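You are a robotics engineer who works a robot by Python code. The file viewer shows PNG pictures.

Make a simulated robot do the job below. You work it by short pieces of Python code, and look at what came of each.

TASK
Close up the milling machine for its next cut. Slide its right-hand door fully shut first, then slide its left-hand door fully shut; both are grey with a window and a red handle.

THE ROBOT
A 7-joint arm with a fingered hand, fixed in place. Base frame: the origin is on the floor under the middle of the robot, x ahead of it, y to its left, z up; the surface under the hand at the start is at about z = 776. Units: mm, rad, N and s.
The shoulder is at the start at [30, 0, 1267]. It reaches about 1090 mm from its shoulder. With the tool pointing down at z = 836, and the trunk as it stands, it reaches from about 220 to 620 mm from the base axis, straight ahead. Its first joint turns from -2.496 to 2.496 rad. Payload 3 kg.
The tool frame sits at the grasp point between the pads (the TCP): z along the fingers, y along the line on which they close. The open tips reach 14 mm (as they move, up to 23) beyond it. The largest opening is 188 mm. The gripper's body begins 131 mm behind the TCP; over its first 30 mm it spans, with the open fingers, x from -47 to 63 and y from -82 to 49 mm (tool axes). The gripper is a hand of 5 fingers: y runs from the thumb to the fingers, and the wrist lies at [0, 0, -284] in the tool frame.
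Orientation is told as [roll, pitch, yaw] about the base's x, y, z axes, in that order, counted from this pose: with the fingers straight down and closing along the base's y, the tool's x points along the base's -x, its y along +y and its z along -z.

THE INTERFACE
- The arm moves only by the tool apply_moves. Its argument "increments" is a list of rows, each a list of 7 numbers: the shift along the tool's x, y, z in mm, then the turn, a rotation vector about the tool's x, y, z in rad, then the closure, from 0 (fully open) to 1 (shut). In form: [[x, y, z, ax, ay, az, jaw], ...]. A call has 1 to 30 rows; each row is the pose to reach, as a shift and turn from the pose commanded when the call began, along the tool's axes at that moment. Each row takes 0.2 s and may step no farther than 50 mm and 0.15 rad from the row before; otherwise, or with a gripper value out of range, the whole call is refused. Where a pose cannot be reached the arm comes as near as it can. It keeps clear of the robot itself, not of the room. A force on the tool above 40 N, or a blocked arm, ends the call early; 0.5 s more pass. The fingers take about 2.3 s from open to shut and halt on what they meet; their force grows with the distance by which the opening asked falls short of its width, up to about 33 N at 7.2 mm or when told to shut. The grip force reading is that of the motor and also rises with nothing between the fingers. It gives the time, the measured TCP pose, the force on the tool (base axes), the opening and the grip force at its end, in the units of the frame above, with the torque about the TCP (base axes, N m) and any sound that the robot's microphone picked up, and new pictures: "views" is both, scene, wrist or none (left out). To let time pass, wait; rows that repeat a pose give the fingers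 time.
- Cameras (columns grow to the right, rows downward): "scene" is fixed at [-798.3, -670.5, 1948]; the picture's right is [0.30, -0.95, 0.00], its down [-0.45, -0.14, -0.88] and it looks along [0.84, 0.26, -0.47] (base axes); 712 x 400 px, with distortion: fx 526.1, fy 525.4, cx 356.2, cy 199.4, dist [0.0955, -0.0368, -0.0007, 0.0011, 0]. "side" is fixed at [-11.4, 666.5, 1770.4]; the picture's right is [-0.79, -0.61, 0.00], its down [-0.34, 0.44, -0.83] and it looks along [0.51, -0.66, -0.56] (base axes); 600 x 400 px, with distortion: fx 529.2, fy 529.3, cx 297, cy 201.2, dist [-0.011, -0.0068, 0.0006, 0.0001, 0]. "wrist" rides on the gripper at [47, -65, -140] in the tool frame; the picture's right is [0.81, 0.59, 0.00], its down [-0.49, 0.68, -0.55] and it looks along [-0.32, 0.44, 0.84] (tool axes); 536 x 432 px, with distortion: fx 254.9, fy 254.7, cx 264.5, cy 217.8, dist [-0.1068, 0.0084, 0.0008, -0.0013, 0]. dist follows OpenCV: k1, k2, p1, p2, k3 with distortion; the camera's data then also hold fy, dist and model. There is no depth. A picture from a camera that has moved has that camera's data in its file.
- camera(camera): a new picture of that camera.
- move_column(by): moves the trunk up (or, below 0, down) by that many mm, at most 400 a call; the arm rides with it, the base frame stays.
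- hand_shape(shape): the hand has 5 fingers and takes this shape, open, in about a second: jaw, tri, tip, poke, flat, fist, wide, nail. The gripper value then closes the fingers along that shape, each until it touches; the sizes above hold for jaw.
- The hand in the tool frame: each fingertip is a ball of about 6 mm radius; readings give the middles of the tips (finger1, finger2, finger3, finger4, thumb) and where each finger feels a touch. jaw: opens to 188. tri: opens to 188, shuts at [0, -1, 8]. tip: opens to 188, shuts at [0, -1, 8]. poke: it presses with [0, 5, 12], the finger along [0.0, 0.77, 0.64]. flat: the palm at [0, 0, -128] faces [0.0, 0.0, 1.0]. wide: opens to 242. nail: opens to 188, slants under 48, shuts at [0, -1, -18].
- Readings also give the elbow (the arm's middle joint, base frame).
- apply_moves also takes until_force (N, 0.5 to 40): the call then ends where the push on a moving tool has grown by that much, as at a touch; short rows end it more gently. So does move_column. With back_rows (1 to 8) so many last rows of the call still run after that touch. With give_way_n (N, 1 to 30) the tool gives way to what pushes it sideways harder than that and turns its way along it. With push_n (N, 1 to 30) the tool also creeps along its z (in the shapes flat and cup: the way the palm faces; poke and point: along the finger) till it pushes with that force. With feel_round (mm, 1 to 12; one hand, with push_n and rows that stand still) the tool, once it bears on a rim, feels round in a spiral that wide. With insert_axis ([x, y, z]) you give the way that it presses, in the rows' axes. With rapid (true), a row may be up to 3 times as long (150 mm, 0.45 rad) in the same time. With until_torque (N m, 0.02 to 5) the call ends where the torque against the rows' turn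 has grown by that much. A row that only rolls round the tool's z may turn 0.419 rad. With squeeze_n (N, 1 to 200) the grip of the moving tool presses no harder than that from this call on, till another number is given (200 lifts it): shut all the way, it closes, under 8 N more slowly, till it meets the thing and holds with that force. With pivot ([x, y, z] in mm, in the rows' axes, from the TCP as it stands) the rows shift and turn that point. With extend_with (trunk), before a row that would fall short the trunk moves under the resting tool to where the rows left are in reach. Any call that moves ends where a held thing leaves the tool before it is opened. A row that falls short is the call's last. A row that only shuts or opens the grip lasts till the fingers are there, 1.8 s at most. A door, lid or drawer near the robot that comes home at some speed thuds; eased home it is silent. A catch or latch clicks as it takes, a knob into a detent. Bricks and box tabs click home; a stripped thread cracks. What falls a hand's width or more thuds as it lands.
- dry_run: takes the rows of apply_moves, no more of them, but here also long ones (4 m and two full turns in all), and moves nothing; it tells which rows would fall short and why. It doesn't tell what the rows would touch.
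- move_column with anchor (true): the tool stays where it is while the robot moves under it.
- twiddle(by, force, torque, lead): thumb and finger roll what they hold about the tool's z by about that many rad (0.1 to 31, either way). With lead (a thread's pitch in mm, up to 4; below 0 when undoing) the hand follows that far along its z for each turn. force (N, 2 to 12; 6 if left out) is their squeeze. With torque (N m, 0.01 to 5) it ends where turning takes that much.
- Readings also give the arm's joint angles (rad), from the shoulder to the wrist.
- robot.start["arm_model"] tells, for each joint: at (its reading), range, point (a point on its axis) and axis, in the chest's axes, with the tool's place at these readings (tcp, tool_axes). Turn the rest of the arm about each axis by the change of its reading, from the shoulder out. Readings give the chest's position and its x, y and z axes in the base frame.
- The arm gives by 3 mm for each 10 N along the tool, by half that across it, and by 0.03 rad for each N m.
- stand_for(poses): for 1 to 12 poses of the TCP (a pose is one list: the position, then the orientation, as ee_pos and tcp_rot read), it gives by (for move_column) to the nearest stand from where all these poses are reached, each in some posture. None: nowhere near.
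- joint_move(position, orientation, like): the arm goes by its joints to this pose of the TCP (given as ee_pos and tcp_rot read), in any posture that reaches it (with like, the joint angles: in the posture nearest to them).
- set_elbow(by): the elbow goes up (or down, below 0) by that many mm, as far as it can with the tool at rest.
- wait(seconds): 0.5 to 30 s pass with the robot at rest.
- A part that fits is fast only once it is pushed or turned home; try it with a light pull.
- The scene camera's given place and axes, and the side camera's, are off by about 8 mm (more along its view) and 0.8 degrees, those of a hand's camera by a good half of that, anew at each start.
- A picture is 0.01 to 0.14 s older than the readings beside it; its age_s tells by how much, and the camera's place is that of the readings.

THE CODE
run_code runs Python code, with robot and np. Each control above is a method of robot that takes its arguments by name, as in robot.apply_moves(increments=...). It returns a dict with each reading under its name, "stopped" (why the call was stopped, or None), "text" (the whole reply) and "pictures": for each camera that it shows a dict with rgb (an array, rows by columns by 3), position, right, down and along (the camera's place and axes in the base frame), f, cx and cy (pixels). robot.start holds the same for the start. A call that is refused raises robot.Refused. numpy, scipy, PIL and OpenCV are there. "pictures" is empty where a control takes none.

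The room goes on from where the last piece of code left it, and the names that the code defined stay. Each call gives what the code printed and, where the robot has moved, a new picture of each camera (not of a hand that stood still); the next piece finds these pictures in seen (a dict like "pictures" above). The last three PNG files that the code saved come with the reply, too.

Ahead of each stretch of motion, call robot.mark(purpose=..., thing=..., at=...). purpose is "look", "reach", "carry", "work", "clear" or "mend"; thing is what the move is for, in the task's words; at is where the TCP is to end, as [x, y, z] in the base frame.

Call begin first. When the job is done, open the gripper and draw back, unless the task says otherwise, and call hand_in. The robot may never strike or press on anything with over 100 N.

Request:
begin()

```text
The code runs in /workdir/runs/start0.
clock: 0.0
ee_pos: [265.7, -389.6, 1192.9]
tcp_rot: [0.001, 0.0, 0.002]
ft_force: [0.0, -0.3, 0.8]
wrist_torque: [0.01, -0.02, -0.01]
finger_gap: 187.7
grasp_force: 0.0
shape: jaw
fingertips: [[95.6, -30.8, 8.2], [58.9, 81.1, 8.0], [-58.8, 81.1, 7.2], [-95.0, -30.7, 8.9], [0.3, -99.4, 7.7]]
joint angles: [0.766, 0.182, 0.279, 0.387, -0.553, 0.346, -2.349]
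elbow: [152.1, -277.4, 1640.9]
trunk travel left (down, up): [-375.0, 115.0]
chest position: [0.1, -0.7, 1351.3]
chest axes: [[1.0, 0.0, 0.0], [0.0, 1.0, 0.0], [0.0, 0.0, 1.0]]
at 0 s; pictures: scene, wrist, side
```

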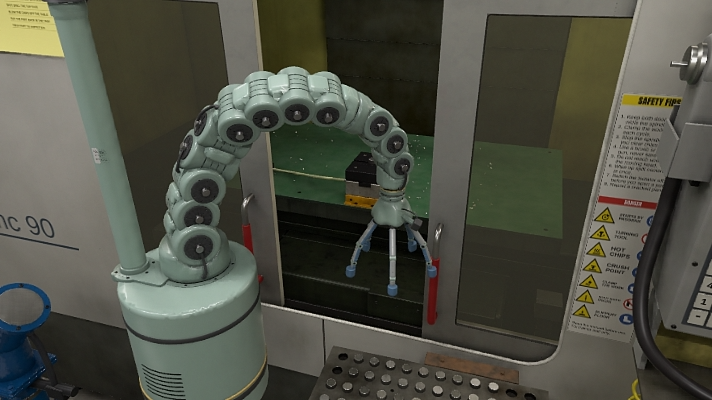

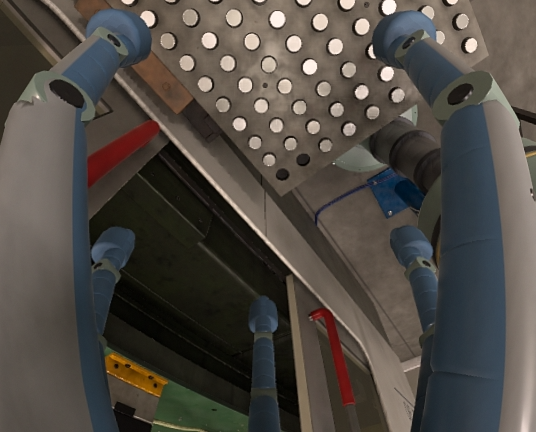

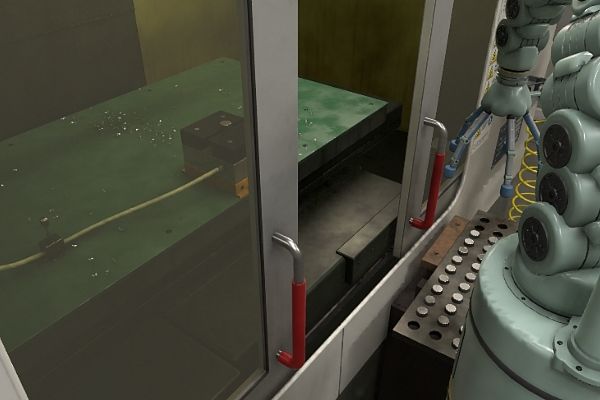

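```python
import numpy as np, cv2
from PIL import Image
s=robot.start
print({k:v for k,v in s.items() if k not in('pictures','text')})
for n,p in s['pictures'].items():
    print(n,{k:v for k,v in p.items() if k!='rgb'})
    im=Image.fromarray(p['rgb'])
    im.resize((im.width*2,im.height*2),Image.LANCZOS).save(f'{n}_0.png')
```

```text
{'stopped': None, 'clock': 0.0, 'ee_pos': [265.7, -389.6, 1192.9], 'tcp_rot': [0.001, 0.0, 0.002], 'ft_force': [0.0, -0.3, 0.8], 'wrist_torque': [0.01, -0.02, -0.01], 'finger_gap': 187.7, 'grasp_force': 0.0, 'shape': 'jaw', 'fingertips': [[95.6, -30.8, 8.2], [58.9, 81.1, 8.0], [-58.8, 81.1, 7.2], [-95.0, -30.7, 8.9], [0.3, -99.4, 7.7]], 'joint angles': [0.766, 0.182, 0.279, 0.387, -0.553, 0.346, -2.349], 'elbow': [152.1, -277.4, 1640.9], 'trunk travel left (down, up)': [-375.0, 115.0], 'chest position': [0.1, -0.7, 1351.3], 'chest axes': [[1.0, 0.0, 0.0], [0.0, 1.0, 0.0], [0.0, 0.0, 1.0]], 'arm_model': {'at': [0.76707, 0.18221, 0.2796, 0.38834, -0.55362, 0.34627, -2.34869], 'range': [[-2.46091, 2.46091], [-0.41888, 0.64577], [-0.62832, 0.62832], [-0.29671, 0.64577], [-2.86234, 2.86234], [-0.68068, 0.68068], [-3.00197, 3.00197]], 'point': [[30.0, 0.0, -85.0], [53.5, -22.6, 116.2], [86.4, -77.6, 217.8], [151.5, -275.9, 287.9], [188.7, -312.5, 257.2], [265.5, -388.2, 124.9], [265.5, -388.2, 64.9]], 'axis': [[0.0, 0.0, -1.0], [2.082, 2.1599, 0.0], [1.2299, -1.1855, -1.0401], [3.1477, 1.6749, 1.8129], [0.6139, -0.6049, -0.5071], [2.1057, 2.1368, 0.0003], [0.0, 0.0001, -1.0]], 'slides': [False, False, False, False, False, False, False], 'tcp': [265.5, -388.2, -158.9], 'tool_axes': [[-1.0, 0.0001, 0.0], [0.0001, 1.0, 0.0001], [0.0, 0.0001, -1.0]]}}
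scene {'position': array([-798.3, -670.5, 1948. ]), 'right': array([ 0.2994, -0.9541,  0.    ]), 'down': array([-0.4477, -0.1405, -0.8831]), 'along': array([ 0.8425,  0.2644, -0.4693]), 'f': 526.1, 'cx': 356.2, 'cy': 199.4, 'fy': 525.4, 'dist': array([ 0.0955, -0.0368, -0.0007,  0.0011,  0.    ]), 'model': 'radial', 'age_s': 0.093}
wrist {'position': array([ 219.4, -454.3, 1332.9]), 'right': array([-0.809 ,  0.5878, -0.0016]), 'down': array([0.4921, 0.6787, 0.5453]), 'along': array([ 0.3216,  0.4404, -0.8383]), 'f': 254.9, 'cx': 264.5, 'cy': 217.8, 'fy': 254.7, 'dist': array([-0.1068,  0.0084,  0.0008, -0.0013,  0.    ]), 'model': 'radial', 'age_s': 0.036}
side {'position': array([ -11.4,  666.5, 1770.4]), 'right': array([-0.7914, -0.6114,  0.    ]), 'down': array([-0.3419,  0.4426, -0.829 ]), 'along': array([ 0.5068, -0.656 , -0.5593]), 'f': 529.2, 'cx': 297.0, 'cy': 201.2, 'fy': 529.3, 'dist': array([-0.011 , -0.0068,  0.0006,  0.0001,  0.    ]), 'model': 'radial', 'age_s': 0.054}
at 0 s; pictures: scene_0.png, wrist_0.png, side_0.png
```

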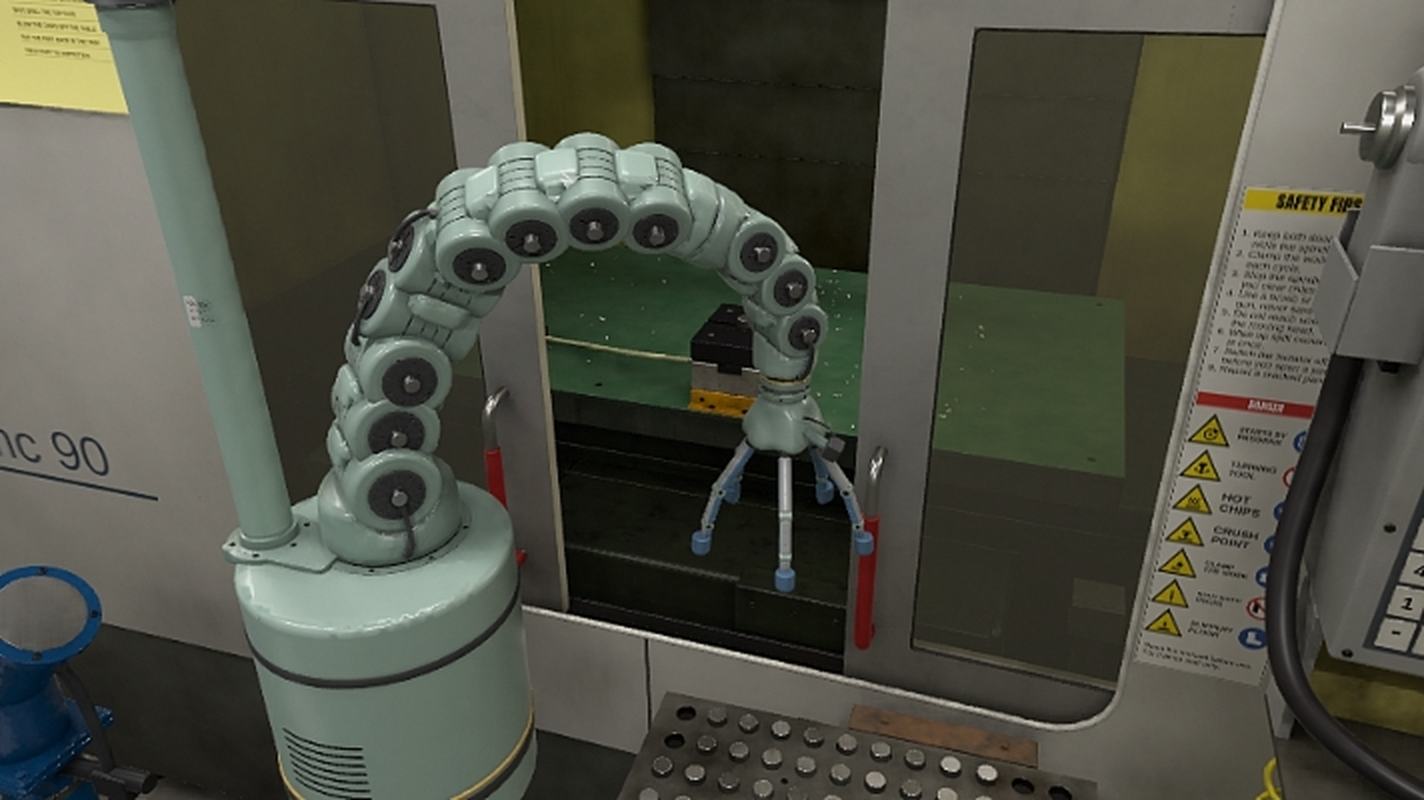

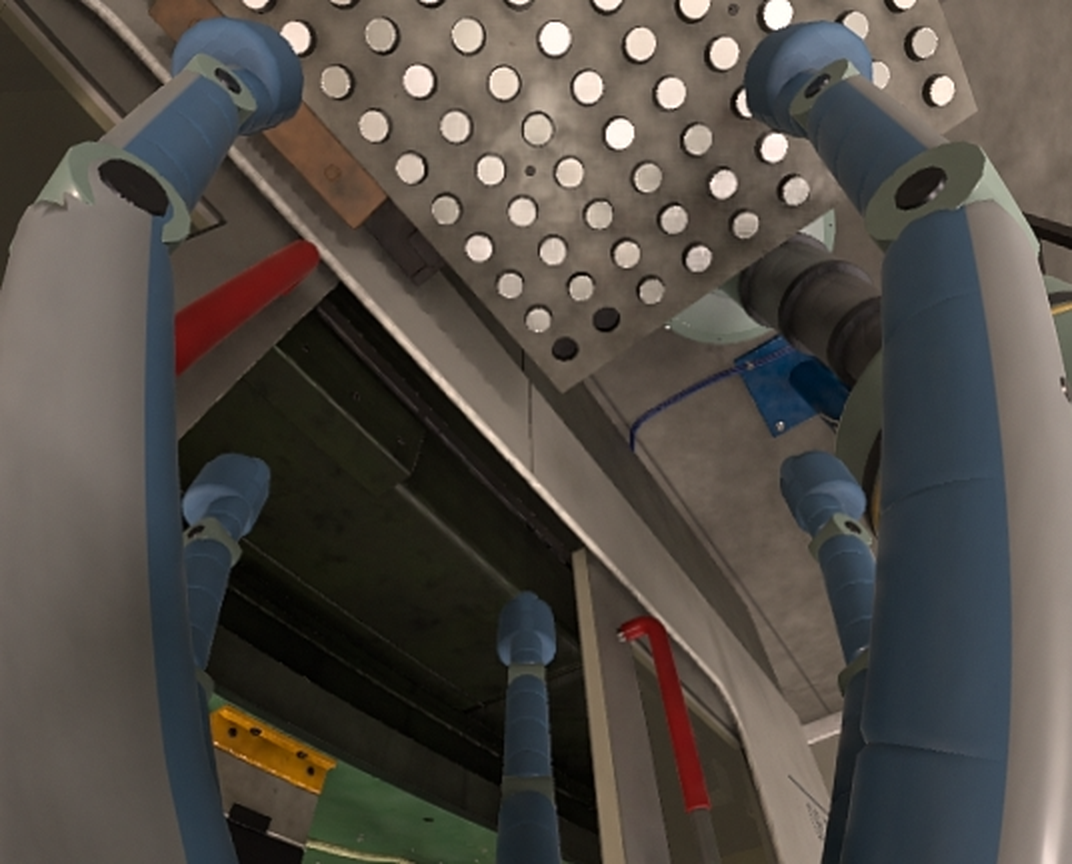

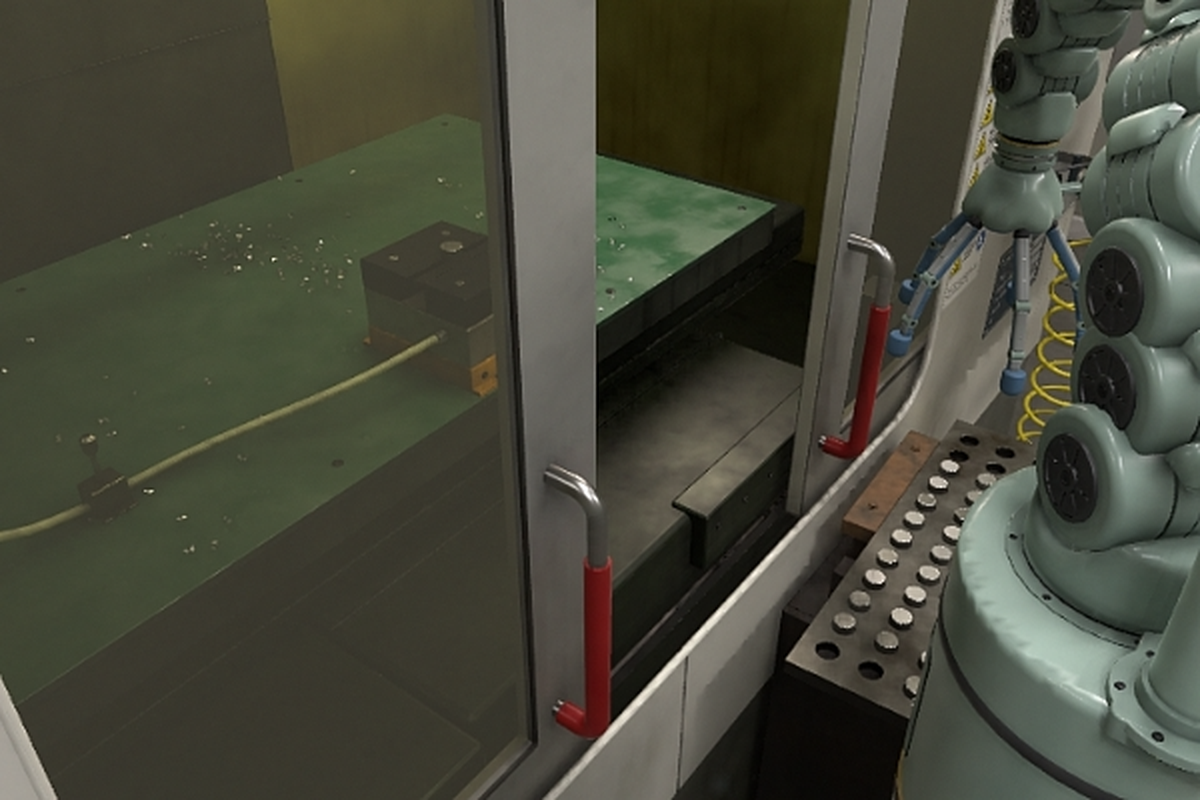

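```python
from scipy.spatial.transform import Rotation as Rot
from PIL import ImageDraw
P0=s['pictures']
def Kd(p): return np.array([[p['f'],0,p['cx']],[0,p['fy'],p['cy']],[0,0,1]]),np.array(p['dist'],float)
def ray(p,u,v):
    K,d=Kd(p)
    x,y=cv2.undistortPointsIter(np.array([[[u,v]]],float),K,d,None,None,(3,100,1e-9))[0,0]
    r=x*np.array(p['right'])+y*np.array(p['down'])+np.array(p['along'])
    return np.array(p['position'],float),r/np.linalg.norm(r)
def proj(p,X):
    K,d=Kd(p)
    X=np.atleast_2d(np.array(X,float))-np.array(p['position'])
    C=X@np.array([p['right'],p['down'],p['along']]).T
    return cv2.projectPoints(C,np.zeros(3),np.zeros(3),K,d)[0][:,0]
def tri(obs):
    A=np.zeros((3,3));b=np.zeros(3);R=[]
    for p,u,v in obs:
        o,r=ray(p,u,v);M=np.eye(3)-np.outer(r,r);A+=M;b+=M@o;R.append((o,M))
    X=np.linalg.solve(A,b)
    return X.round(1),[round(float(np.linalg.norm(M@(X-o))),1) for o,M in R]
def crop(p,box,k,name,grid=10):
    im=Image.fromarray(p['rgb']).crop(box); im=im.resize((im.width*k,im.height*k),Image.BICUBIC)
    d=ImageDraw.Draw(im)
    for u in range((box[0]//grid+1)*grid,box[2],grid):
        x=(u-box[0]+.5)*k; d.line([(x,0),(x,8)],fill='yellow'); d.text((x-8,10),str(u),fill='yellow')
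    for v in range((box[1]//grid+1)*grid,box[3],grid):
        y=(v-box[1]+.5)*k; d.line([(0,y),(8,y)],fill='yellow'); d.text((10,y-5),str(v),fill='yellow')
    if name: im.save(name)
    return im
def cat(ims,name):
    W=sum(i.width for i in ims);H=max(i.height for i in ims)
    o=Image.new('RGB',(W,H));x=0
    for i in ims:o.paste(i,(x,0));x+=i.width
    o.save(name)
cat([crop(P0['scene'],(400,205,480,350),6,None),crop(P0['side'],(385,105,470,270),6,None)],'a.png')
cat([crop(P0['scene'],(225,180,335,330),6,None),crop(P0['side'],(250,220,350,400),5,None)],'b.png')
crop(P0['wrist'],(240,160,400,432),4,'c.png')
```

```text
at 0 s; pictures: a.png, b.png, c.png
```

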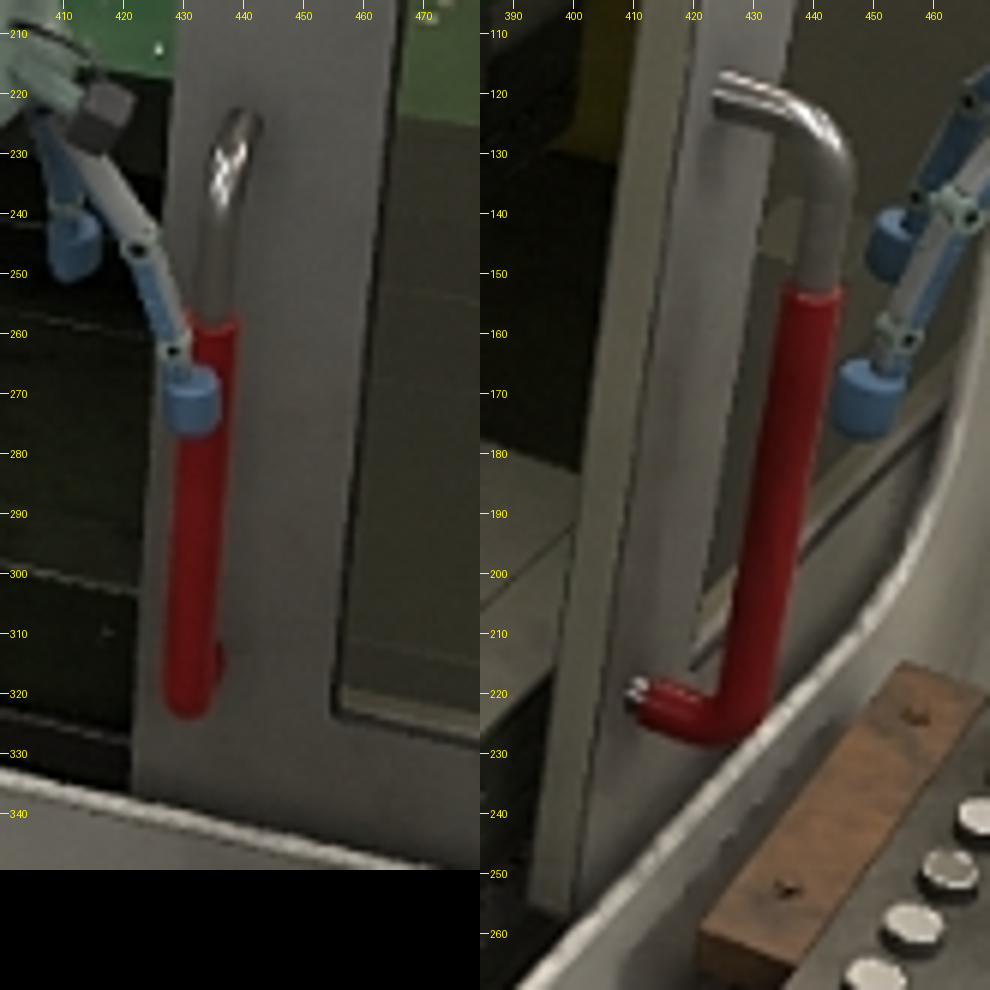

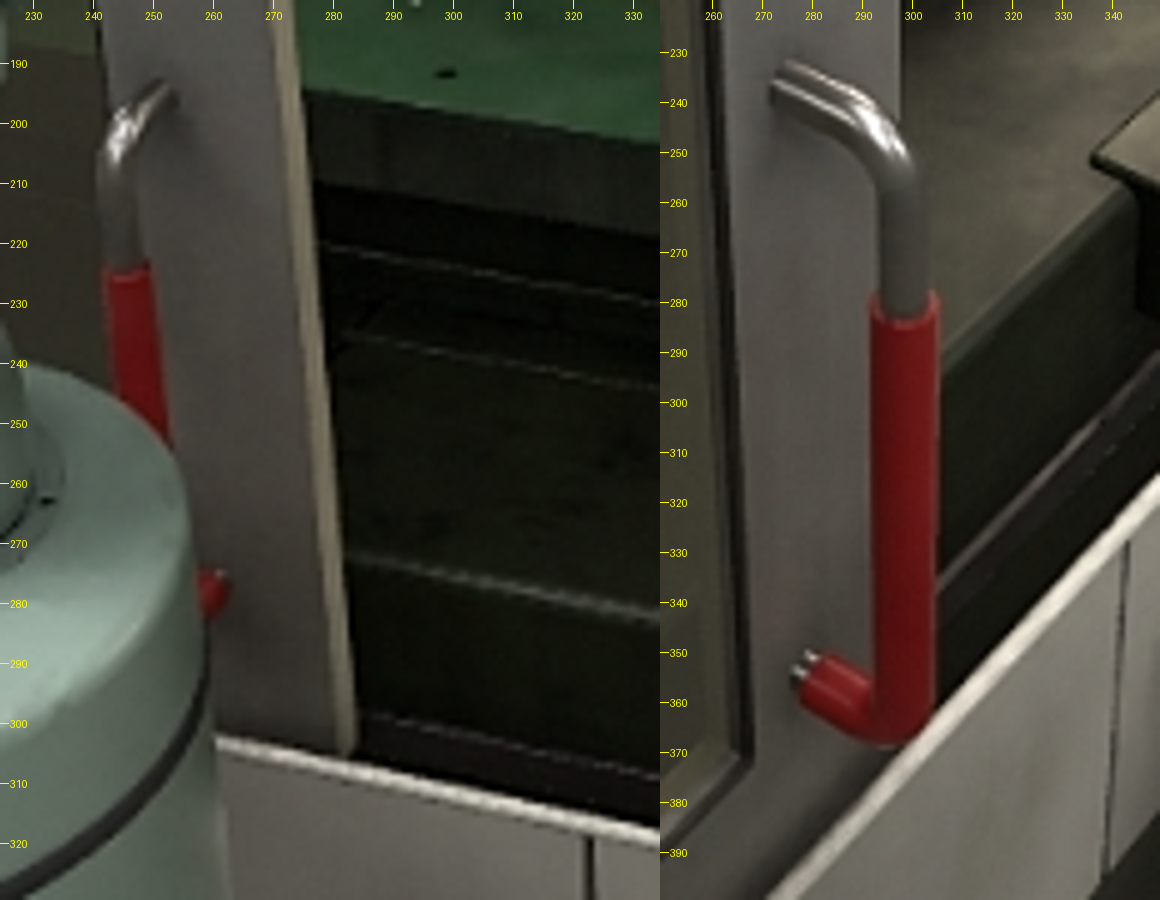

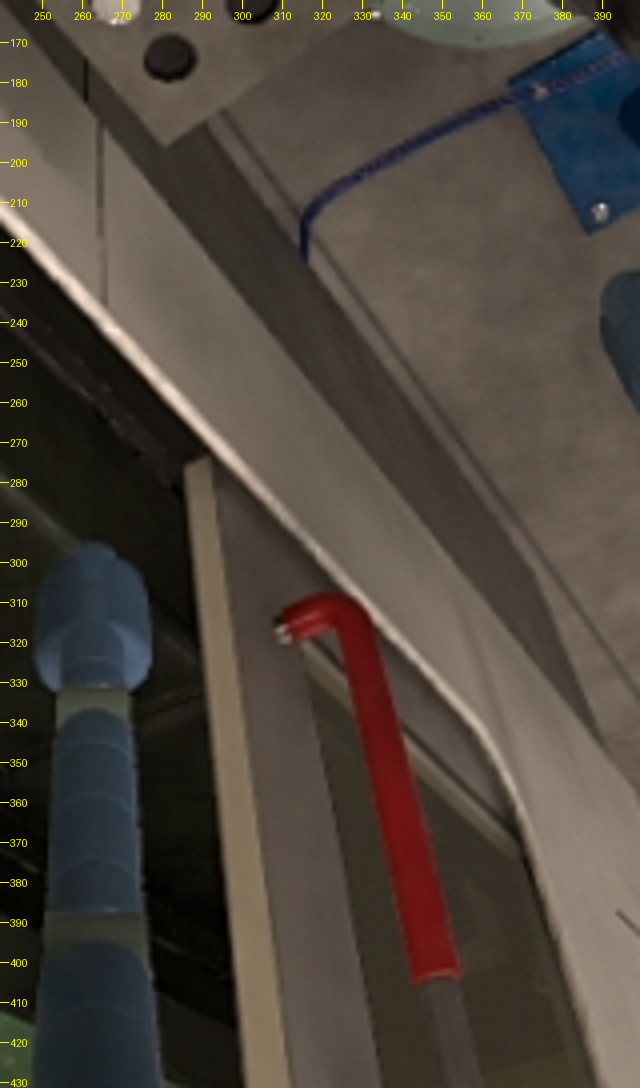

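```python
sc,sd,wr=P0['scene'],P0['side'],P0['wrist']
print('R red top',tri([(sc,434.6,258),(sd,439.7,153.3)]))
print('R top foot',tri([(sc,440.3,225),(sd,424,120)]))
print('R bottom foot',tri([(sc,434,314),(sd,410,220)]))
print('R bottom corner',tri([(sc,430.6,320),(sd,427.5,224)]))
print('L red top',tri([(sc,245.5,224),(sd,298.5,280.5)]),tri([(sc,245.5,224),(sd,298.5,280.5),(wr,348.5,403)]),tri([(sc,245.5,224),(wr,348.5,403)]),tri([(sd,298.5,280.5),(wr,348.5,403)]))
print('L top foot',tri([(sc,252.5,195),(sd,274,236)]))
print('L bottom foot',tri([(sc,260.5,277),(sd,277.5,353),(wr,310,317)]))
print('seam top',tri([(sc,322.7,319),(sd,343.3,327),(wr,265.5,237)]))
def Rof(rpy):
    return Rot.from_euler('xyz',rpy).as_matrix()@np.diag([-1,1,-1])
R0=Rof(s['tcp_rot']);p0=np.array(s['ee_pos'])
T=p0+np.array(s['fingertips'])@R0.T
print(T)
print(proj(sc,T));print(proj(sd,T));print(proj(wr,T))
a=crop(sc,(335,215,445,305),6,None);d=ImageDraw.Draw(a)
for u,v in proj(sc,T): x,y=(u-335+.5)*6,(v-215+.5)*6; d.ellipse([x-3,y-3,x+3,y+3],fill='red')
b=crop(sd,(435,110,550,210),6,None);d=ImageDraw.Draw(b)
for u,v in proj(sd,T): x,y=(u-435+.5)*6,(v-110+.5)*6; d.ellipse([x-3,y-3,x+3,y+3],fill='red')
cat([a,b],'a.png')
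```

```text
R red top (array([ 433.5, -512.1, 1110.1]), [2.5, 2.5])
R top foot (array([ 489.6, -513.6, 1186.6]), [1.6, 1.6])
R bottom foot (array([ 489.3, -516.9,  868.2]), [1.7, 1.7])
R bottom corner (array([ 435.8, -513.4,  883.8]), [5.0, 5.0])
L red top (array([ 439.8,   82.7, 1105. ]), [8.9, 8.9]) (array([ 422.5,   89.8, 1126.4]), [21.1, 14.7, 18.4]) (array([ 394.5,   48.1, 1152.9]), [6.2, 6.2]) (array([ 416.5,  112.7, 1133.4]), [4.5, 4.5])
L top foot (array([ 498.1,   80.1, 1178.8]), [7.7, 7.7])
L bottom foot (array([478.1,  93.2, 890.8]), [25.7, 12.5, 20.9])
seam top (array([ 462.3, -134.9,  779.3]), [23.0, 8.7, 20.0])
[[ 170.16177473 -420.58292289 1184.66920411]
 [ 206.63790199 -308.61000269 1184.98110399]
 [ 324.33766819 -308.37540284 1185.78110359]
 [ 360.76119213 -420.1010234  1183.96930446]
 [ 265.59878497 -488.99265152 1185.10060387]]
[[378.12478734 286.63143005]
 [338.22071874 269.42204267]
 [352.6735533  244.34212815]
 [396.85324485 244.68156736]
 [415.10426551 268.94021598]]
[[539.75207347 174.40159363]
 [504.67110899 191.04195636]
 [450.6454627  172.56282401]
 [455.99798252 148.76294998]
 [506.93708083 149.14875257]]
[[379.30439816  60.22651249]
 [393.60379765 233.87880638]
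 [265.73764508 298.0630707 ]
 [138.47613843 233.32897444]
 [153.34640681  61.07809017]]
at 0 s; pictures: a.png
```

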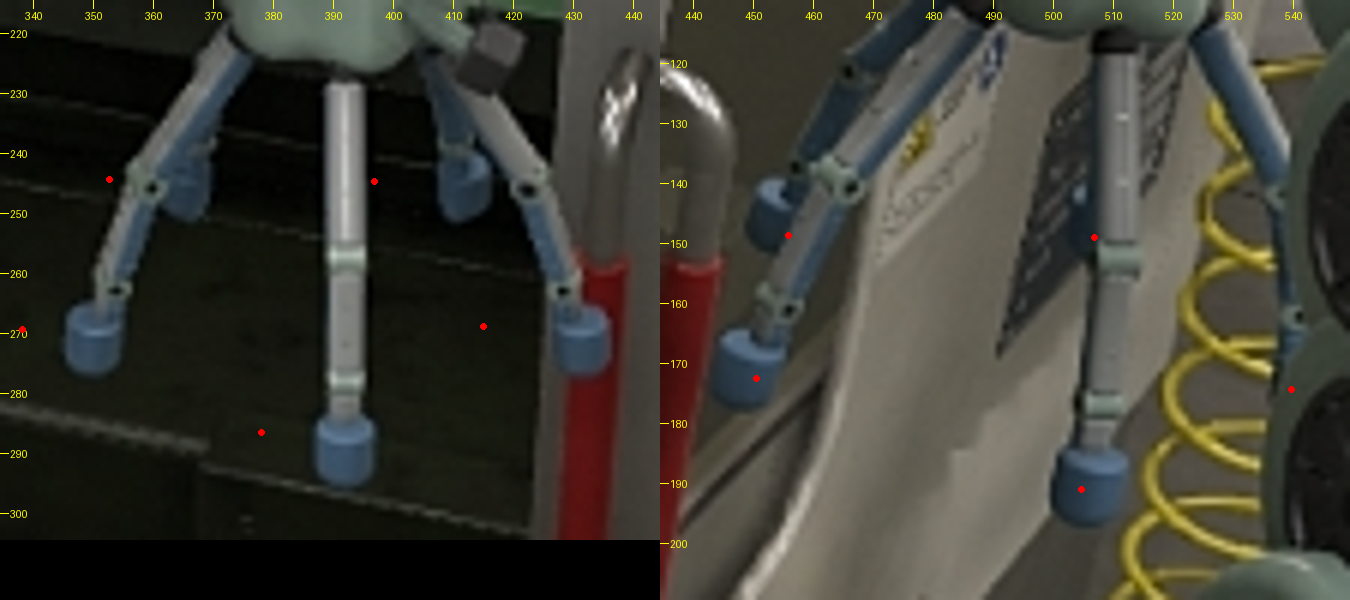

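```python
crop(sc,(305,335,560,400),5,'a.png')
crop(sd,(380,200,520,360),6,'b.png')
crop(wr,(70,20,380,215),4,'c.png')
```

```text
at 0 s; pictures: a.png, b.png, c.png
```

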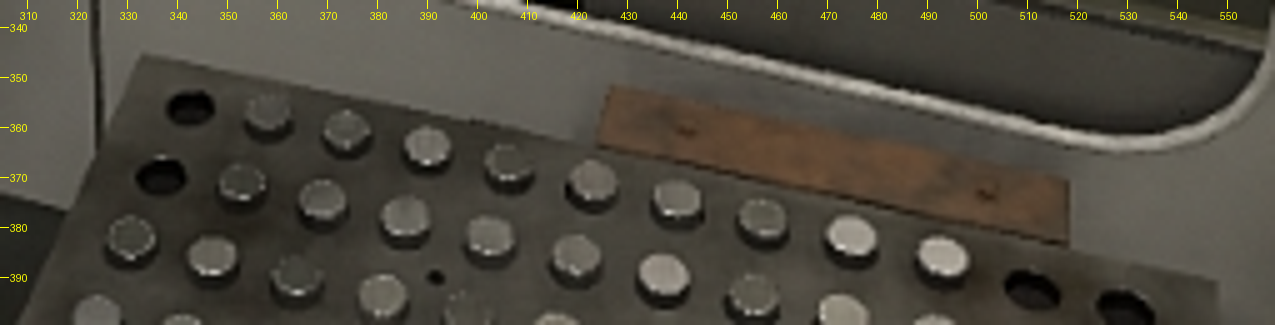

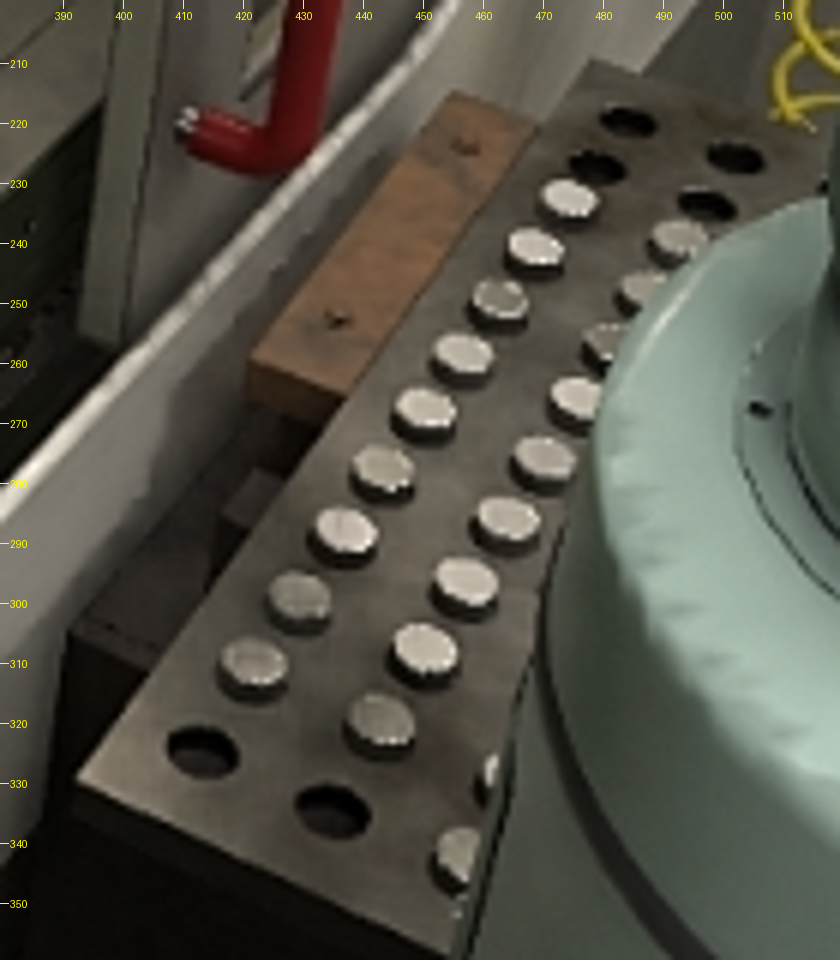

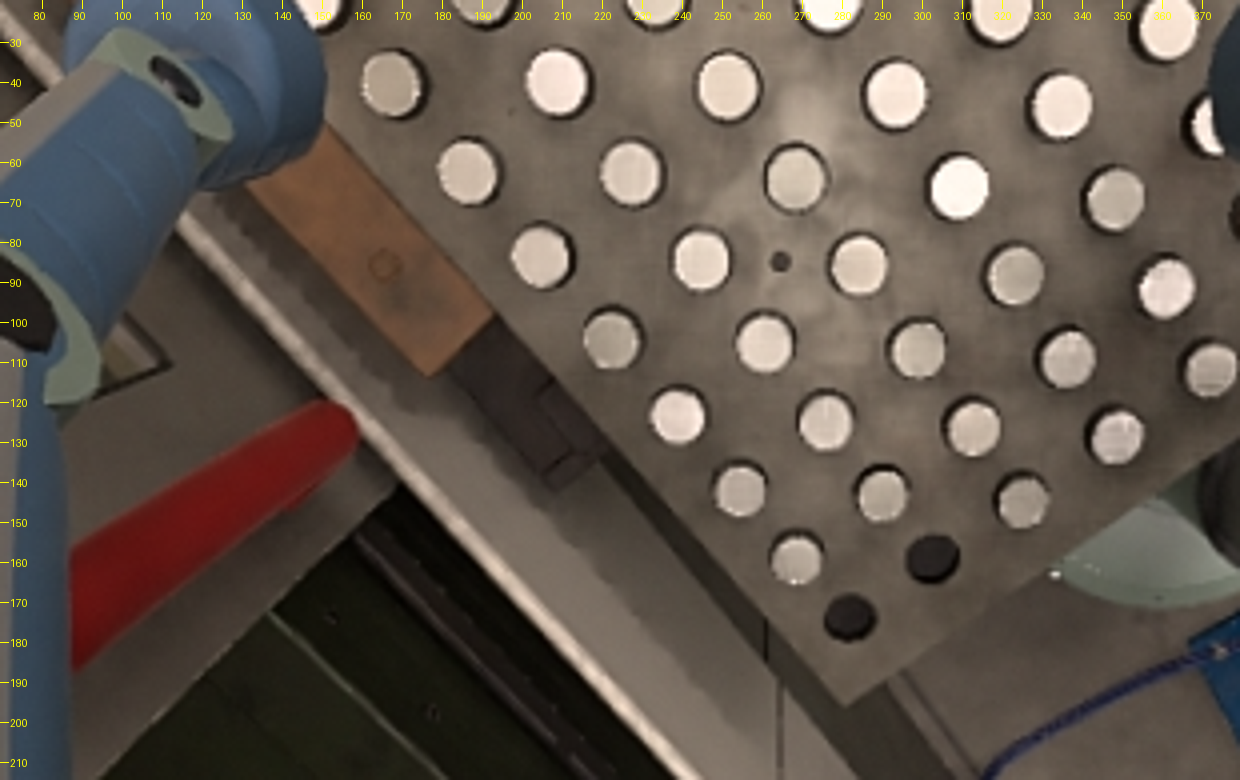

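```python
from scipy.optimize import least_squares
def c2(box,k,x,y): return (box[0]+x/k-.5, box[1]+y/k-.5)
A=lambda x,y:c2((305,335),5,x,y); B=lambda x,y:c2((380,200),6,x,y); C=lambda x,y:c2((70,20),4,x,y)
pts={
'Rredtop':dict(scene=(434.6,258),side=(439.7,153.3)),
'Rtopfoot':dict(scene=(440.3,225),side=(424,120)),
'Lredtop':dict(scene=(245.5,224),side=(298.5,280.5),wrist=(348.5,403)),
'Ltopfoot':dict(scene=(252.5,195),side=(274,236)),
'Lbotfoot':dict(scene=(260.3,277),side=(277.5,353),wrist=(310,317)),
'seam':dict(scene=(322.7,319),side=(343.3,327),wrist=(265.5,237)),
'corner':dict(scene=A(142,54),side=B(77,777),wrist=C(846,706)),
'corner2':dict(scene=A(1218,282),side=B(592,58)),
'h1':dict(scene=A(190,107),side=B(203,752),wrist=C(850,617)),
'h2':dict(scene=A(161,176),side=B(332,811),wrist=C(932,558)),
'h11':dict(scene=A(1032,290),side=B(597,167)),
'h12':dict(scene=A(1126,308),side=B(628,122)),
'p2':dict(scene=A(268,112),side=B(253,663),wrist=C(796,559)),
'p4':dict(scene=A(427,145),side=B(345,530),wrist=C(677,416)),
'p6':dict(scene=A(592,180),side=B(425,408),wrist=C(540,257)),
'p8':dict(scene=A(762,217),side=B(499,299),wrist=C(391,84)),
'q4':dict(scene=A(405,216),side=B(465,582),wrist=C(765,343)),
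'screw':dict(scene=A(686,130),side=B(337,319),wrist=C(385,265)),
'cu':dict(scene=A(611,86),side=B(250,358),wrist=C(431,377)),
'Rwin':dict(scene=(454.5,324),wrist=C(171,366)),
}
# pad centres
D=lambda x,y:c2((335,215),6,x,y); E=lambda x,y:c2((435,110),6,x-660,y)
pads={0:dict(scene=D(345,452)),1:dict(scene=D(93,340),side=E(1091,487)),2:dict(scene=D(184,186),side=E(752,369)),3:dict(scene=D(464,186),side=E(777,214)),4:dict(scene=D(582,340))}
names=list(pts)
def adj(p,x):
    q=dict(p);Rm=Rot.from_rotvec(x[3:6]).as_matrix()
    q['position']=np.array(p['position'])+x[:3]
    for k in('right','down','along'): q[k]=Rm@np.array(p[k])
    return q
cn=['scene','side','wrist']
X0=np.array([tri([(P0[c],*uv) for c,uv in pts[n].items()])[0] for n in names])
ft=np.array(s['fingertips'])
def res(x):
    cams={c:adj(P0[c],x[6*i:6*i+6]) for i,c in enumerate(cn)}
    r=[]
    for i,c in enumerate(cn):
        k=.6 if c=='wrist' else 1
        r+=list(x[6*i:6*i+3]/(7*k if c!='wrist' else 3))+list(x[6*i+3:6*i+6]/(np.radians(.8)*k))
    dr,dz=x[18:20]; r+=[(dr-5)/3,dz/4]
    X=x[20:].reshape(-1,3)
    for n,Xi in zip(names,X):
        for c,uv in pts[n].items(): r+=list((proj(cams[c],Xi)[0]-uv)/.6)
    for i,o in pads.items():
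        t=ft[i].copy(); t[:2]*=1+dr/100; t[2]+=dz
        for c,uv in o.items(): r+=list((proj(cams[c],p0+R0@t)[0]-uv)/.6)
    g=dict(zip(names,X))
    r+=[(g['Rredtop'][2]-g['Lredtop'][2])/1,(g['Rtopfoot'][2]-g['Ltopfoot'][2])/1.5,(g['corner'][2]-g['corner2'][2])/1,(g['h1'][2]-g['h12'][2])/1]
    r+=list((g['Ltopfoot'][:2]-g['Lbotfoot'][:2])/2)
    return np.array(r)
sol=least_squares(res,np.r_[np.zeros(18),5,0,X0.ravel()],loss='soft_l1',x_scale='jac')
x=sol.x;np.set_printoptions(precision=3,suppress=True,linewidth=150)
for i,c in enumerate(cn): print(c,x[6*i:6*i+3],np.degrees(x[6*i+3:6*i+6]))
print(x[18:20],np.sqrt(np.mean(res(x)**2)),np.abs(res(x)).max())
G=dict(zip(names,x[20:].reshape(-1,3)))
for n in names: print(n,G[n].round(1))
CAM={c:adj(P0[c],x[6*i:6*i+6]) for i,c in enumerate(cn)}
```

```text
scene [-3.838  3.392  1.596] [ 0.382 -0.437  1.411]
side [ 5.272 -0.877  1.806] [-0.111 -0.031 -0.247]
wrist [ 1.01   7.198 -6.324] [0.274 0.275 0.131]
[  5.342 -10.669] 0.5197737207990322 2.6673369092275783
Rredtop [ 417.7 -475.6 1135.1]
Rtopfoot [ 472.1 -476.2 1209.8]
Lredtop [ 415.2  110.4 1135.3]
Ltopfoot [ 469.1  110.1 1209.5]
Lbotfoot [468.5 110.3 905.1]
seam [ 451.3 -117.8  798.3]
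corner [ 354.7 -190.5  791.4]
corner2 [ 384.9 -817.3  791.3]
h1 [ 320.9 -235.4  791.2]
h2 [ 264.7 -238.1  790.6]
h11 [ 344.8 -722.3  791.3]
h12 [ 347.8 -770.9  791.4]
p2 [ 324.  -284.3  800.1]
p4 [ 328.  -381.5  801.2]
p6 [ 333.3 -478.7  801.5]
p8 [ 337.5 -575.3  801.5]
q4 [ 272.  -383.8  800.7]
screw [ 396.7 -522.4  794.7]
cu [ 417.1 -471.1  794. ]
Rwin [ 473.7 -542.1  876.2]
at 0 s; pictures: none, as the robot has not moved
```

```python
def ori(down,yaw=0,roll=0):
    # tool z: 'down' deg below horizontal, heading yaw deg; roll about tool z
    return Rot.from_euler('z',yaw,degrees=True).as_matrix()@Rot.from_euler('y',-(90-down),degrees=True).as_matrix()@np.diag([-1.,1,-1])@Rot.from_euler('z',roll,degrees=True).as_matrix()
def rpy(R): return Rot.from_matrix(R@np.diag([-1,1,-1])).as_euler('xyz')
def row(pc,Rc,p,R,j): return [*map(float,Rc.T@(np.array(p)-pc)),*map(float,Rot.from_matrix(Rc.T@R).as_rotvec()),float(j)]
R=ori(35)
r=robot.dry_run(increments=[row(p0,R0,[340,-476,1130],R,.3),row(p0,R0,[416,-476,1080],R,.3)]+[row(p0,R0,[416,y,1080],R,.3) for y in(-400,-300,-200,-150,-70,0,110)])
print(r)
r=robot.stand_for(poses=[[416,y,1080,*rpy(R)] for y in(-476,-300,-150,-70,0,110)]);print(r)
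```

```text
{'stopped': None, 'text': 'would fall short: row 1, 2, 3, 4, 5, 6, 7, 8, 9 (row 1: joint 3, 7 at its end (1 is at the shoulder); short by 47.0 mm and 0.349 rad; no clear posture reaches the last pose from here; it does with the tool turned by [-0.297, 0.0, -0.436] rad about the base axes; with extend_with the robot looks for a place from which the rows are in reach)\nfingertips at the last pose, as now bent (base frame): [[369.0, 80.0, 997.0], [390.0, 192.0, 1026.0], [457.0, 192.0, 1123.0], [478.0, 80.0, 1153.0], [423.0, 11.0, 1075.0]]', 'would fall short': 'row 1, 2, 3, 4, 5, 6, 7, 8, 9 (row 1: joint 3, 7 at its end (1 is at the shoulder); short by 47.0 mm and 0.349 rad; no clear posture reaches the last pose from here; it does with the tool turned by [-0.297, 0.0, -0.436] rad about the base axes; with extend_with the robot looks for a place from which the rows are in reach)', 'fingertips at the last pose, as now bent (base frame)': [[369.0, 80.0, 997.0], [390.0, 192.0, 1026.0], [457.0, 192.0, 1123.0], [478.0, 80.0, 1153.0], [423.0, 11.0, 1075.0]], 'pictures': {}}
{'stopped': None, 'text': 'by: None', 'by': None, 'pictures': {}}
at 0 s; pictures: scene, wrist, side
```

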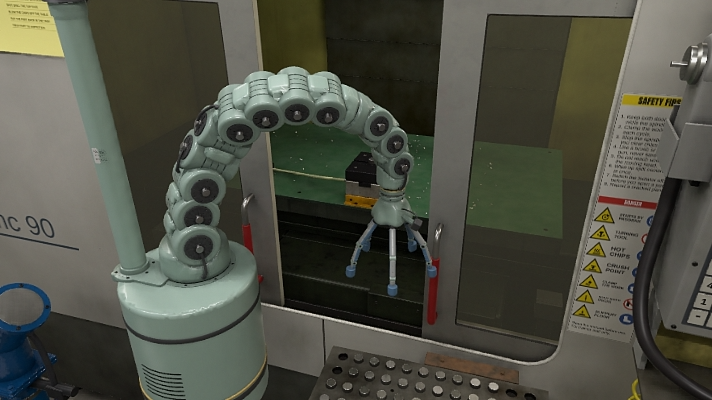

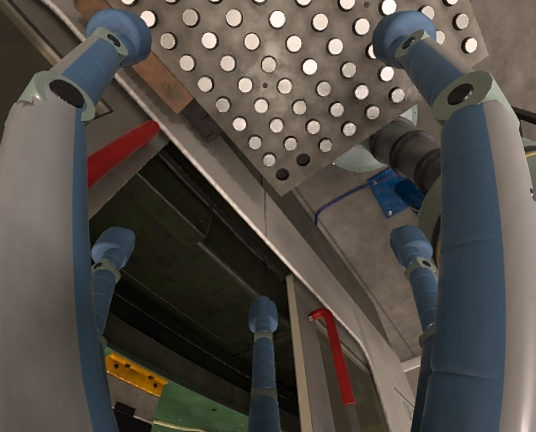

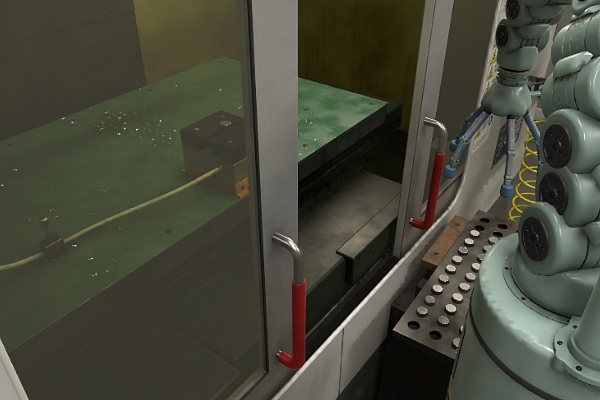

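```python
am=s['arm_model'];lim=np.array(am['range']);q0=np.array(am['at'])
def Rx(a):c,s_=np.cos(a),np.sin(a);return np.array([[1,0,0],[0,c,-s_],[0,s_,c]])
def Ry(a):c,s_=np.cos(a),np.sin(a);return np.array([[c,0,s_],[0,1,0],[-s_,0,c]])
def Rz(a):c,s_=np.cos(a),np.sin(a);return np.array([[c,-s_,0],[s_,c,0],[0,0,1]])
def fk(q,cz=1351.3,par=None):
    L,L5,L6,ro=par if par is not None else PAR
    p=np.array([30.,0,cz]);R=Rz(-q[0]);P=[p-[0,0,85],p]
    for M,n in((Ry(q[1]),3),(Rx(q[2]),2),(Ry(q[3]),4)):
        for i in range(n): R=R@M;p=p+L*R[:,2];P.append(p)
    R=R@Rz(q[4]);p=p+L5*R[:,2];P.append(p)
    M=Ry(q[5])
    for i in range(3):
        R=R@M;p=p+(L6 if i<2 else 60)*R[:,2];P.append(p)
    R=R@Rz(q[6]+ro);p=p+223.8*R[:,2];P.append(p)
    return p,R,np.array(P)
def f(par):
    p,R,P=fk(q0,0,par)
    return np.r_[(P[[3,5,9,10,13,14]]-np.array(am['point'][1:])).ravel(),p-am['tcp'],100*(R-np.array(am['tool_axes']).T).ravel()]
best=min((least_squares(f,[60.6,60,58,a]) for a in(0,1.5,3,-1.5)),key=lambda o:o.cost);PAR=best.x;print(PAR,np.abs(best.fun).max())
print(fk(q0)[2].round(0))
```

```text
[60.617 56.168 60.742  1.571] 0.09791203228900258
[[  30.    0. 1266.]
 [  30.    0. 1351.]
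 [  38.   -8. 1411.]
 [  53.  -23. 1468.]
 [  76.  -44. 1519.]
 [  86.  -78. 1569.]
 [  83. -119. 1613.]
 [  95. -171. 1642.]
 [ 118. -226. 1651.]
 [ 151. -276. 1639.]
 [ 189. -312. 1609.]
 [ 223. -346. 1580.]
 [ 251. -374. 1533.]
 [ 266. -388. 1476.]
 [ 266. -388. 1416.]
 [ 266. -388. 1192.]]
at 0 s; pictures: none, as the robot has not moved
```

```python
import time
def ik(p,R,qi,cz=1351.3,w=0.3,marg=0.02):
    def f(q):
        pp,RR,P=fk(q,cz)
        return np.r_[pp-p,300*Rot.from_matrix(R.T@RR).as_rotvec(),w*(q-qi)*[1,3,2,4,1,3,1]]
    lo,hi=lim[:,0]+marg,lim[:,1]-marg
    o=least_squares(f,np.clip(qi,lo+1e-4,hi-1e-4),bounds=(lo,hi),max_nfev=60)
    return o.x,np.linalg.norm(o.fun[:6])
def ikz(p,zd,qi,cz=1351.3):
    def f(q6):
        pp,RR,P=fk(np.r_[q6,0],cz)
        return np.r_[pp-p,300*(RR[:,2]-zd),.3*(q6-qi[:6])]
    o=least_squares(f,np.clip(qi[:6],lim[:6,0]+.021,lim[:6,1]-.021),bounds=(lim[:6,0]+.02,lim[:6,1]-.02),max_nfev=40)
    return np.r_[o.x,0],np.linalg.norm(o.fun[:6])
t=time.time()
for cz in (1351.3,1460):
  for dn in (35,45,55,65):
    out=[]
    for y in(-476,-320,-165,-70,0,110):
        qi=np.array([-np.arctan2(y,200),.2,0,.55,0,-.1,0])
        q,e=ikz(np.array([416,y,1080.]),ori(dn)[:,2],qi,cz)
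        out.append(f'{y}:{e:.0f}')
    print(cz,dn,out,q.round(2))
print(time.time()-t)
```

```text
1351.3 35 ['-476:0', '-320:0', '-165:48', '-70:92', '0:109', '110:75'] [-1.1   0.43 -0.33  0.63  1.33 -0.28  0.  ]
1351.3 45 ['-476:0', '-320:0', '-165:49', '-70:96', '0:115', '110:77'] [-0.82  0.29 -0.19  0.63  0.91 -0.21  0.  ]
1351.3 55 ['-476:0', '-320:0', '-165:32', '-70:68', '0:78', '110:55'] [-0.57  0.22 -0.08  0.63  0.62 -0.15  0.  ]
1351.3 65 ['-476:0', '-320:0', '-165:4', '-70:33', '0:40', '110:23'] [-0.44  0.19 -0.04  0.63  0.47 -0.1   0.  ]
1460 35 ['-476:0', '-320:0', '-165:0', '-70:22', '0:39', '110:11'] [-0.89  0.56 -0.61  0.63  1.38 -0.3   0.  ]
1460 45 ['-476:0', '-320:0', '-165:8', '-70:47', '0:65', '110:32'] [-0.79  0.48 -0.47  0.63  0.94 -0.3   0.  ]
1460 55 ['-476:0', '-320:0', '-165:5', '-70:43', '0:54', '110:29'] [-0.59  0.38 -0.19  0.63  0.45 -0.29  0.  ]
1460 65 ['-476:0', '-320:0', '-165:0', '-70:16', '0:23', '110:6'] [-0.44  0.33 -0.07  0.63  0.23 -0.24  0.  ]
1.9909770488739014
at 0 s; pictures: none, as the robot has not moved
```

```python
# vectorised FK + damped IK
def Rv(ax,a):
    c,s_=np.cos(a),np.sin(a);o=np.ones_like(a);z=0*a
    M={'x':[o,z,z,z,c,-s_,z,s_,c],'y':[c,z,s_,z,o,z,-s_,z,c],'z':[c,-s_,z,s_,c,z,z,z,o]}[ax]
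    return np.stack(M,-1).reshape(-1,3,3)
def fkv(q,cz):
    L,L5,L6,ro=PAR;n_=len(q)
    p=np.zeros((n_,3));p[:,0]=30;p[:,2]=cz;R=Rv('z',-q[:,0]);P=[p-[0,0,85],p];H=[(0,p,-R[:,:,2])]
    for j,ax,n in((1,'y',3),(2,'x',2),(3,'y',4)):
        M=Rv(ax,q[:,j])
        for i in range(n): H.append((j,p,R[:,:,'xyz'.index(ax)]));R=R@M;p=p+L*R[:,:,2];P.append(p)
    H.append((4,p,R[:,:,2]));R=R@Rv('z',q[:,4]);p=p+L5*R[:,:,2];P.append(p)
    M=Rv('y',q[:,5])
    for i in range(3): H.append((5,p,R[:,:,1]));R=R@M;p=p+(L6 if i<2 else 60)*R[:,:,2];P.append(p)
    H.append((6,p,R[:,:,2]));R=R@Rv('z',q[:,6]+ro);p=p+223.8*R[:,:,2];P.append(p)
    J=np.zeros((n_,6,7))
    for j,o,a in H: J[:,:3,j]+=np.cross(a,p-o);J[:,3:,j]+=a
    return p,R,np.stack(P,1),J
def ikzv(p,zd,q,cz,it=60,marg=.02):
    q=q.copy();lo,hi=lim[:,0]+marg,lim[:,1]-marg;W=1/np.array([1,3,2,4,1,3,1.])
    for _ in range(it):
        pp,R,P,J=fkv(q,cz);z=R[:,:,2]
        e=np.c_[p-pp,300*(zd-z)]
        Jz=np.concatenate([J[:,:3],300*np.cross(J[:,3:].transpose(0,2,1),z[:,None]).transpose(0,2,1)],1)*W
        def st(Jz): return (Jz.transpose(0,2,1)@np.linalg.solve(Jz@Jz.transpose(0,2,1)+400*np.eye(6),e[...,None]))[...,0]
        d=st(Jz);blk=((q<=lo+1e-6)&(d<0))|((q>=hi-1e-6)&(d>0))
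        d=st(Jz*(~blk)[:,None]);d/=np.maximum(1,np.abs(d).max(1,keepdims=True)/.4)
        q=np.clip(q+d*W,lo,hi)
    pp,R,P,J=fkv(q,cz)
    return q,np.linalg.norm(np.c_[p-pp,300*(zd-R[:,:,2])],axis=1),P
rng=np.random.default_rng(0)
def scan(y,z,cz,dns,yaws,N=24):
    combos=[(d,w) for d in dns for w in yaws]
    zd=np.repeat([ori(d,w)[:,2] for d,w in combos],N,0)
    q=rng.uniform(lim[:,0],lim[:,1],(len(zd),7));q[:,3]=np.abs(q[:,3])
    q,e,P=ikzv(np.array([416,y,z]),zd,q,cz)
    pen=np.maximum(0,P[:,:15,0].max(1)-395)
    rad=np.hypot(P[:,6:15,0],P[:,6:15,1]);pen+=np.clip(np.minimum(215-rad,(cz-50)-P[:,6:15,2]),0,None).max(1)
    e=(e+pen).reshape(len(combos),N)
    return e.min(1).reshape(len(dns),len(yaws)),q.reshape(len(dns),len(yaws),N,7),e.argmin(1).reshape(len(dns),len(yaws))
dns=[0,15,30,45,60,70];yaws=[-75,-60,-45,-30,0,30,45,60,75]
t=time.time()
for cz in(980,1150,1351,1460):
    for y in(-70,):
        e,_,_=scan(y,1080,cz,dns,yaws);print(cz,y);print(e.round(0).astype(int))
print(time.time()-t)
```

```text
980 -70
[[  0   0  44 103 138  22   0   0  10]
 [  0   0  25  72  94   5   0   0   0]
 [  0   0   0  26  40   0   0   0   0]
 [  0   0   0   0   0   0   0   0   0]
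 [  0   0   0   0   0   0   0   0   0]
 [  1   0   0   0   0   0   0   0   1]]
1150 -70
[[  0   0  24  70 140   5   0   0   0]
 [  0   0  46 103 138  25   0   0   0]
 [  0   0  45  94 119  27   0   0   0]
 [  0   0  23  54  67   9   0   0   0]
 [  0   0   0   4  11   0   0   0   0]
 [  1   0   0   0   0   0   0   0   1]]
1351 -70
[[  0   0   0  32  89   0   0   0   0]
 [  0   0   0  39  99   0   0   0   0]
 [  0   0  16  57 114   0   0   0   0]
 [  0   0  33  73  96  17   0   0   0]
 [  0   0  19  41  51   9   0   0   0]
 [  1   0   0  10  14   0   0   0   1]]
1460 -70
[[ 38  34  42  62 150  37  34  42  59]
 [  0   0   0  33  81   0   0   0   5]
 [  0   0   0  11  65   0   0   0   0]
 [  0   0   0  28  47   0   0   0   0]
 [  0   0   0  20  30   0   0   0   0]
 [  1   0   0   0   0   0   0   0   1]]
1.902000904083252
at 0 s; pictures: none, as the robot has not moved
```

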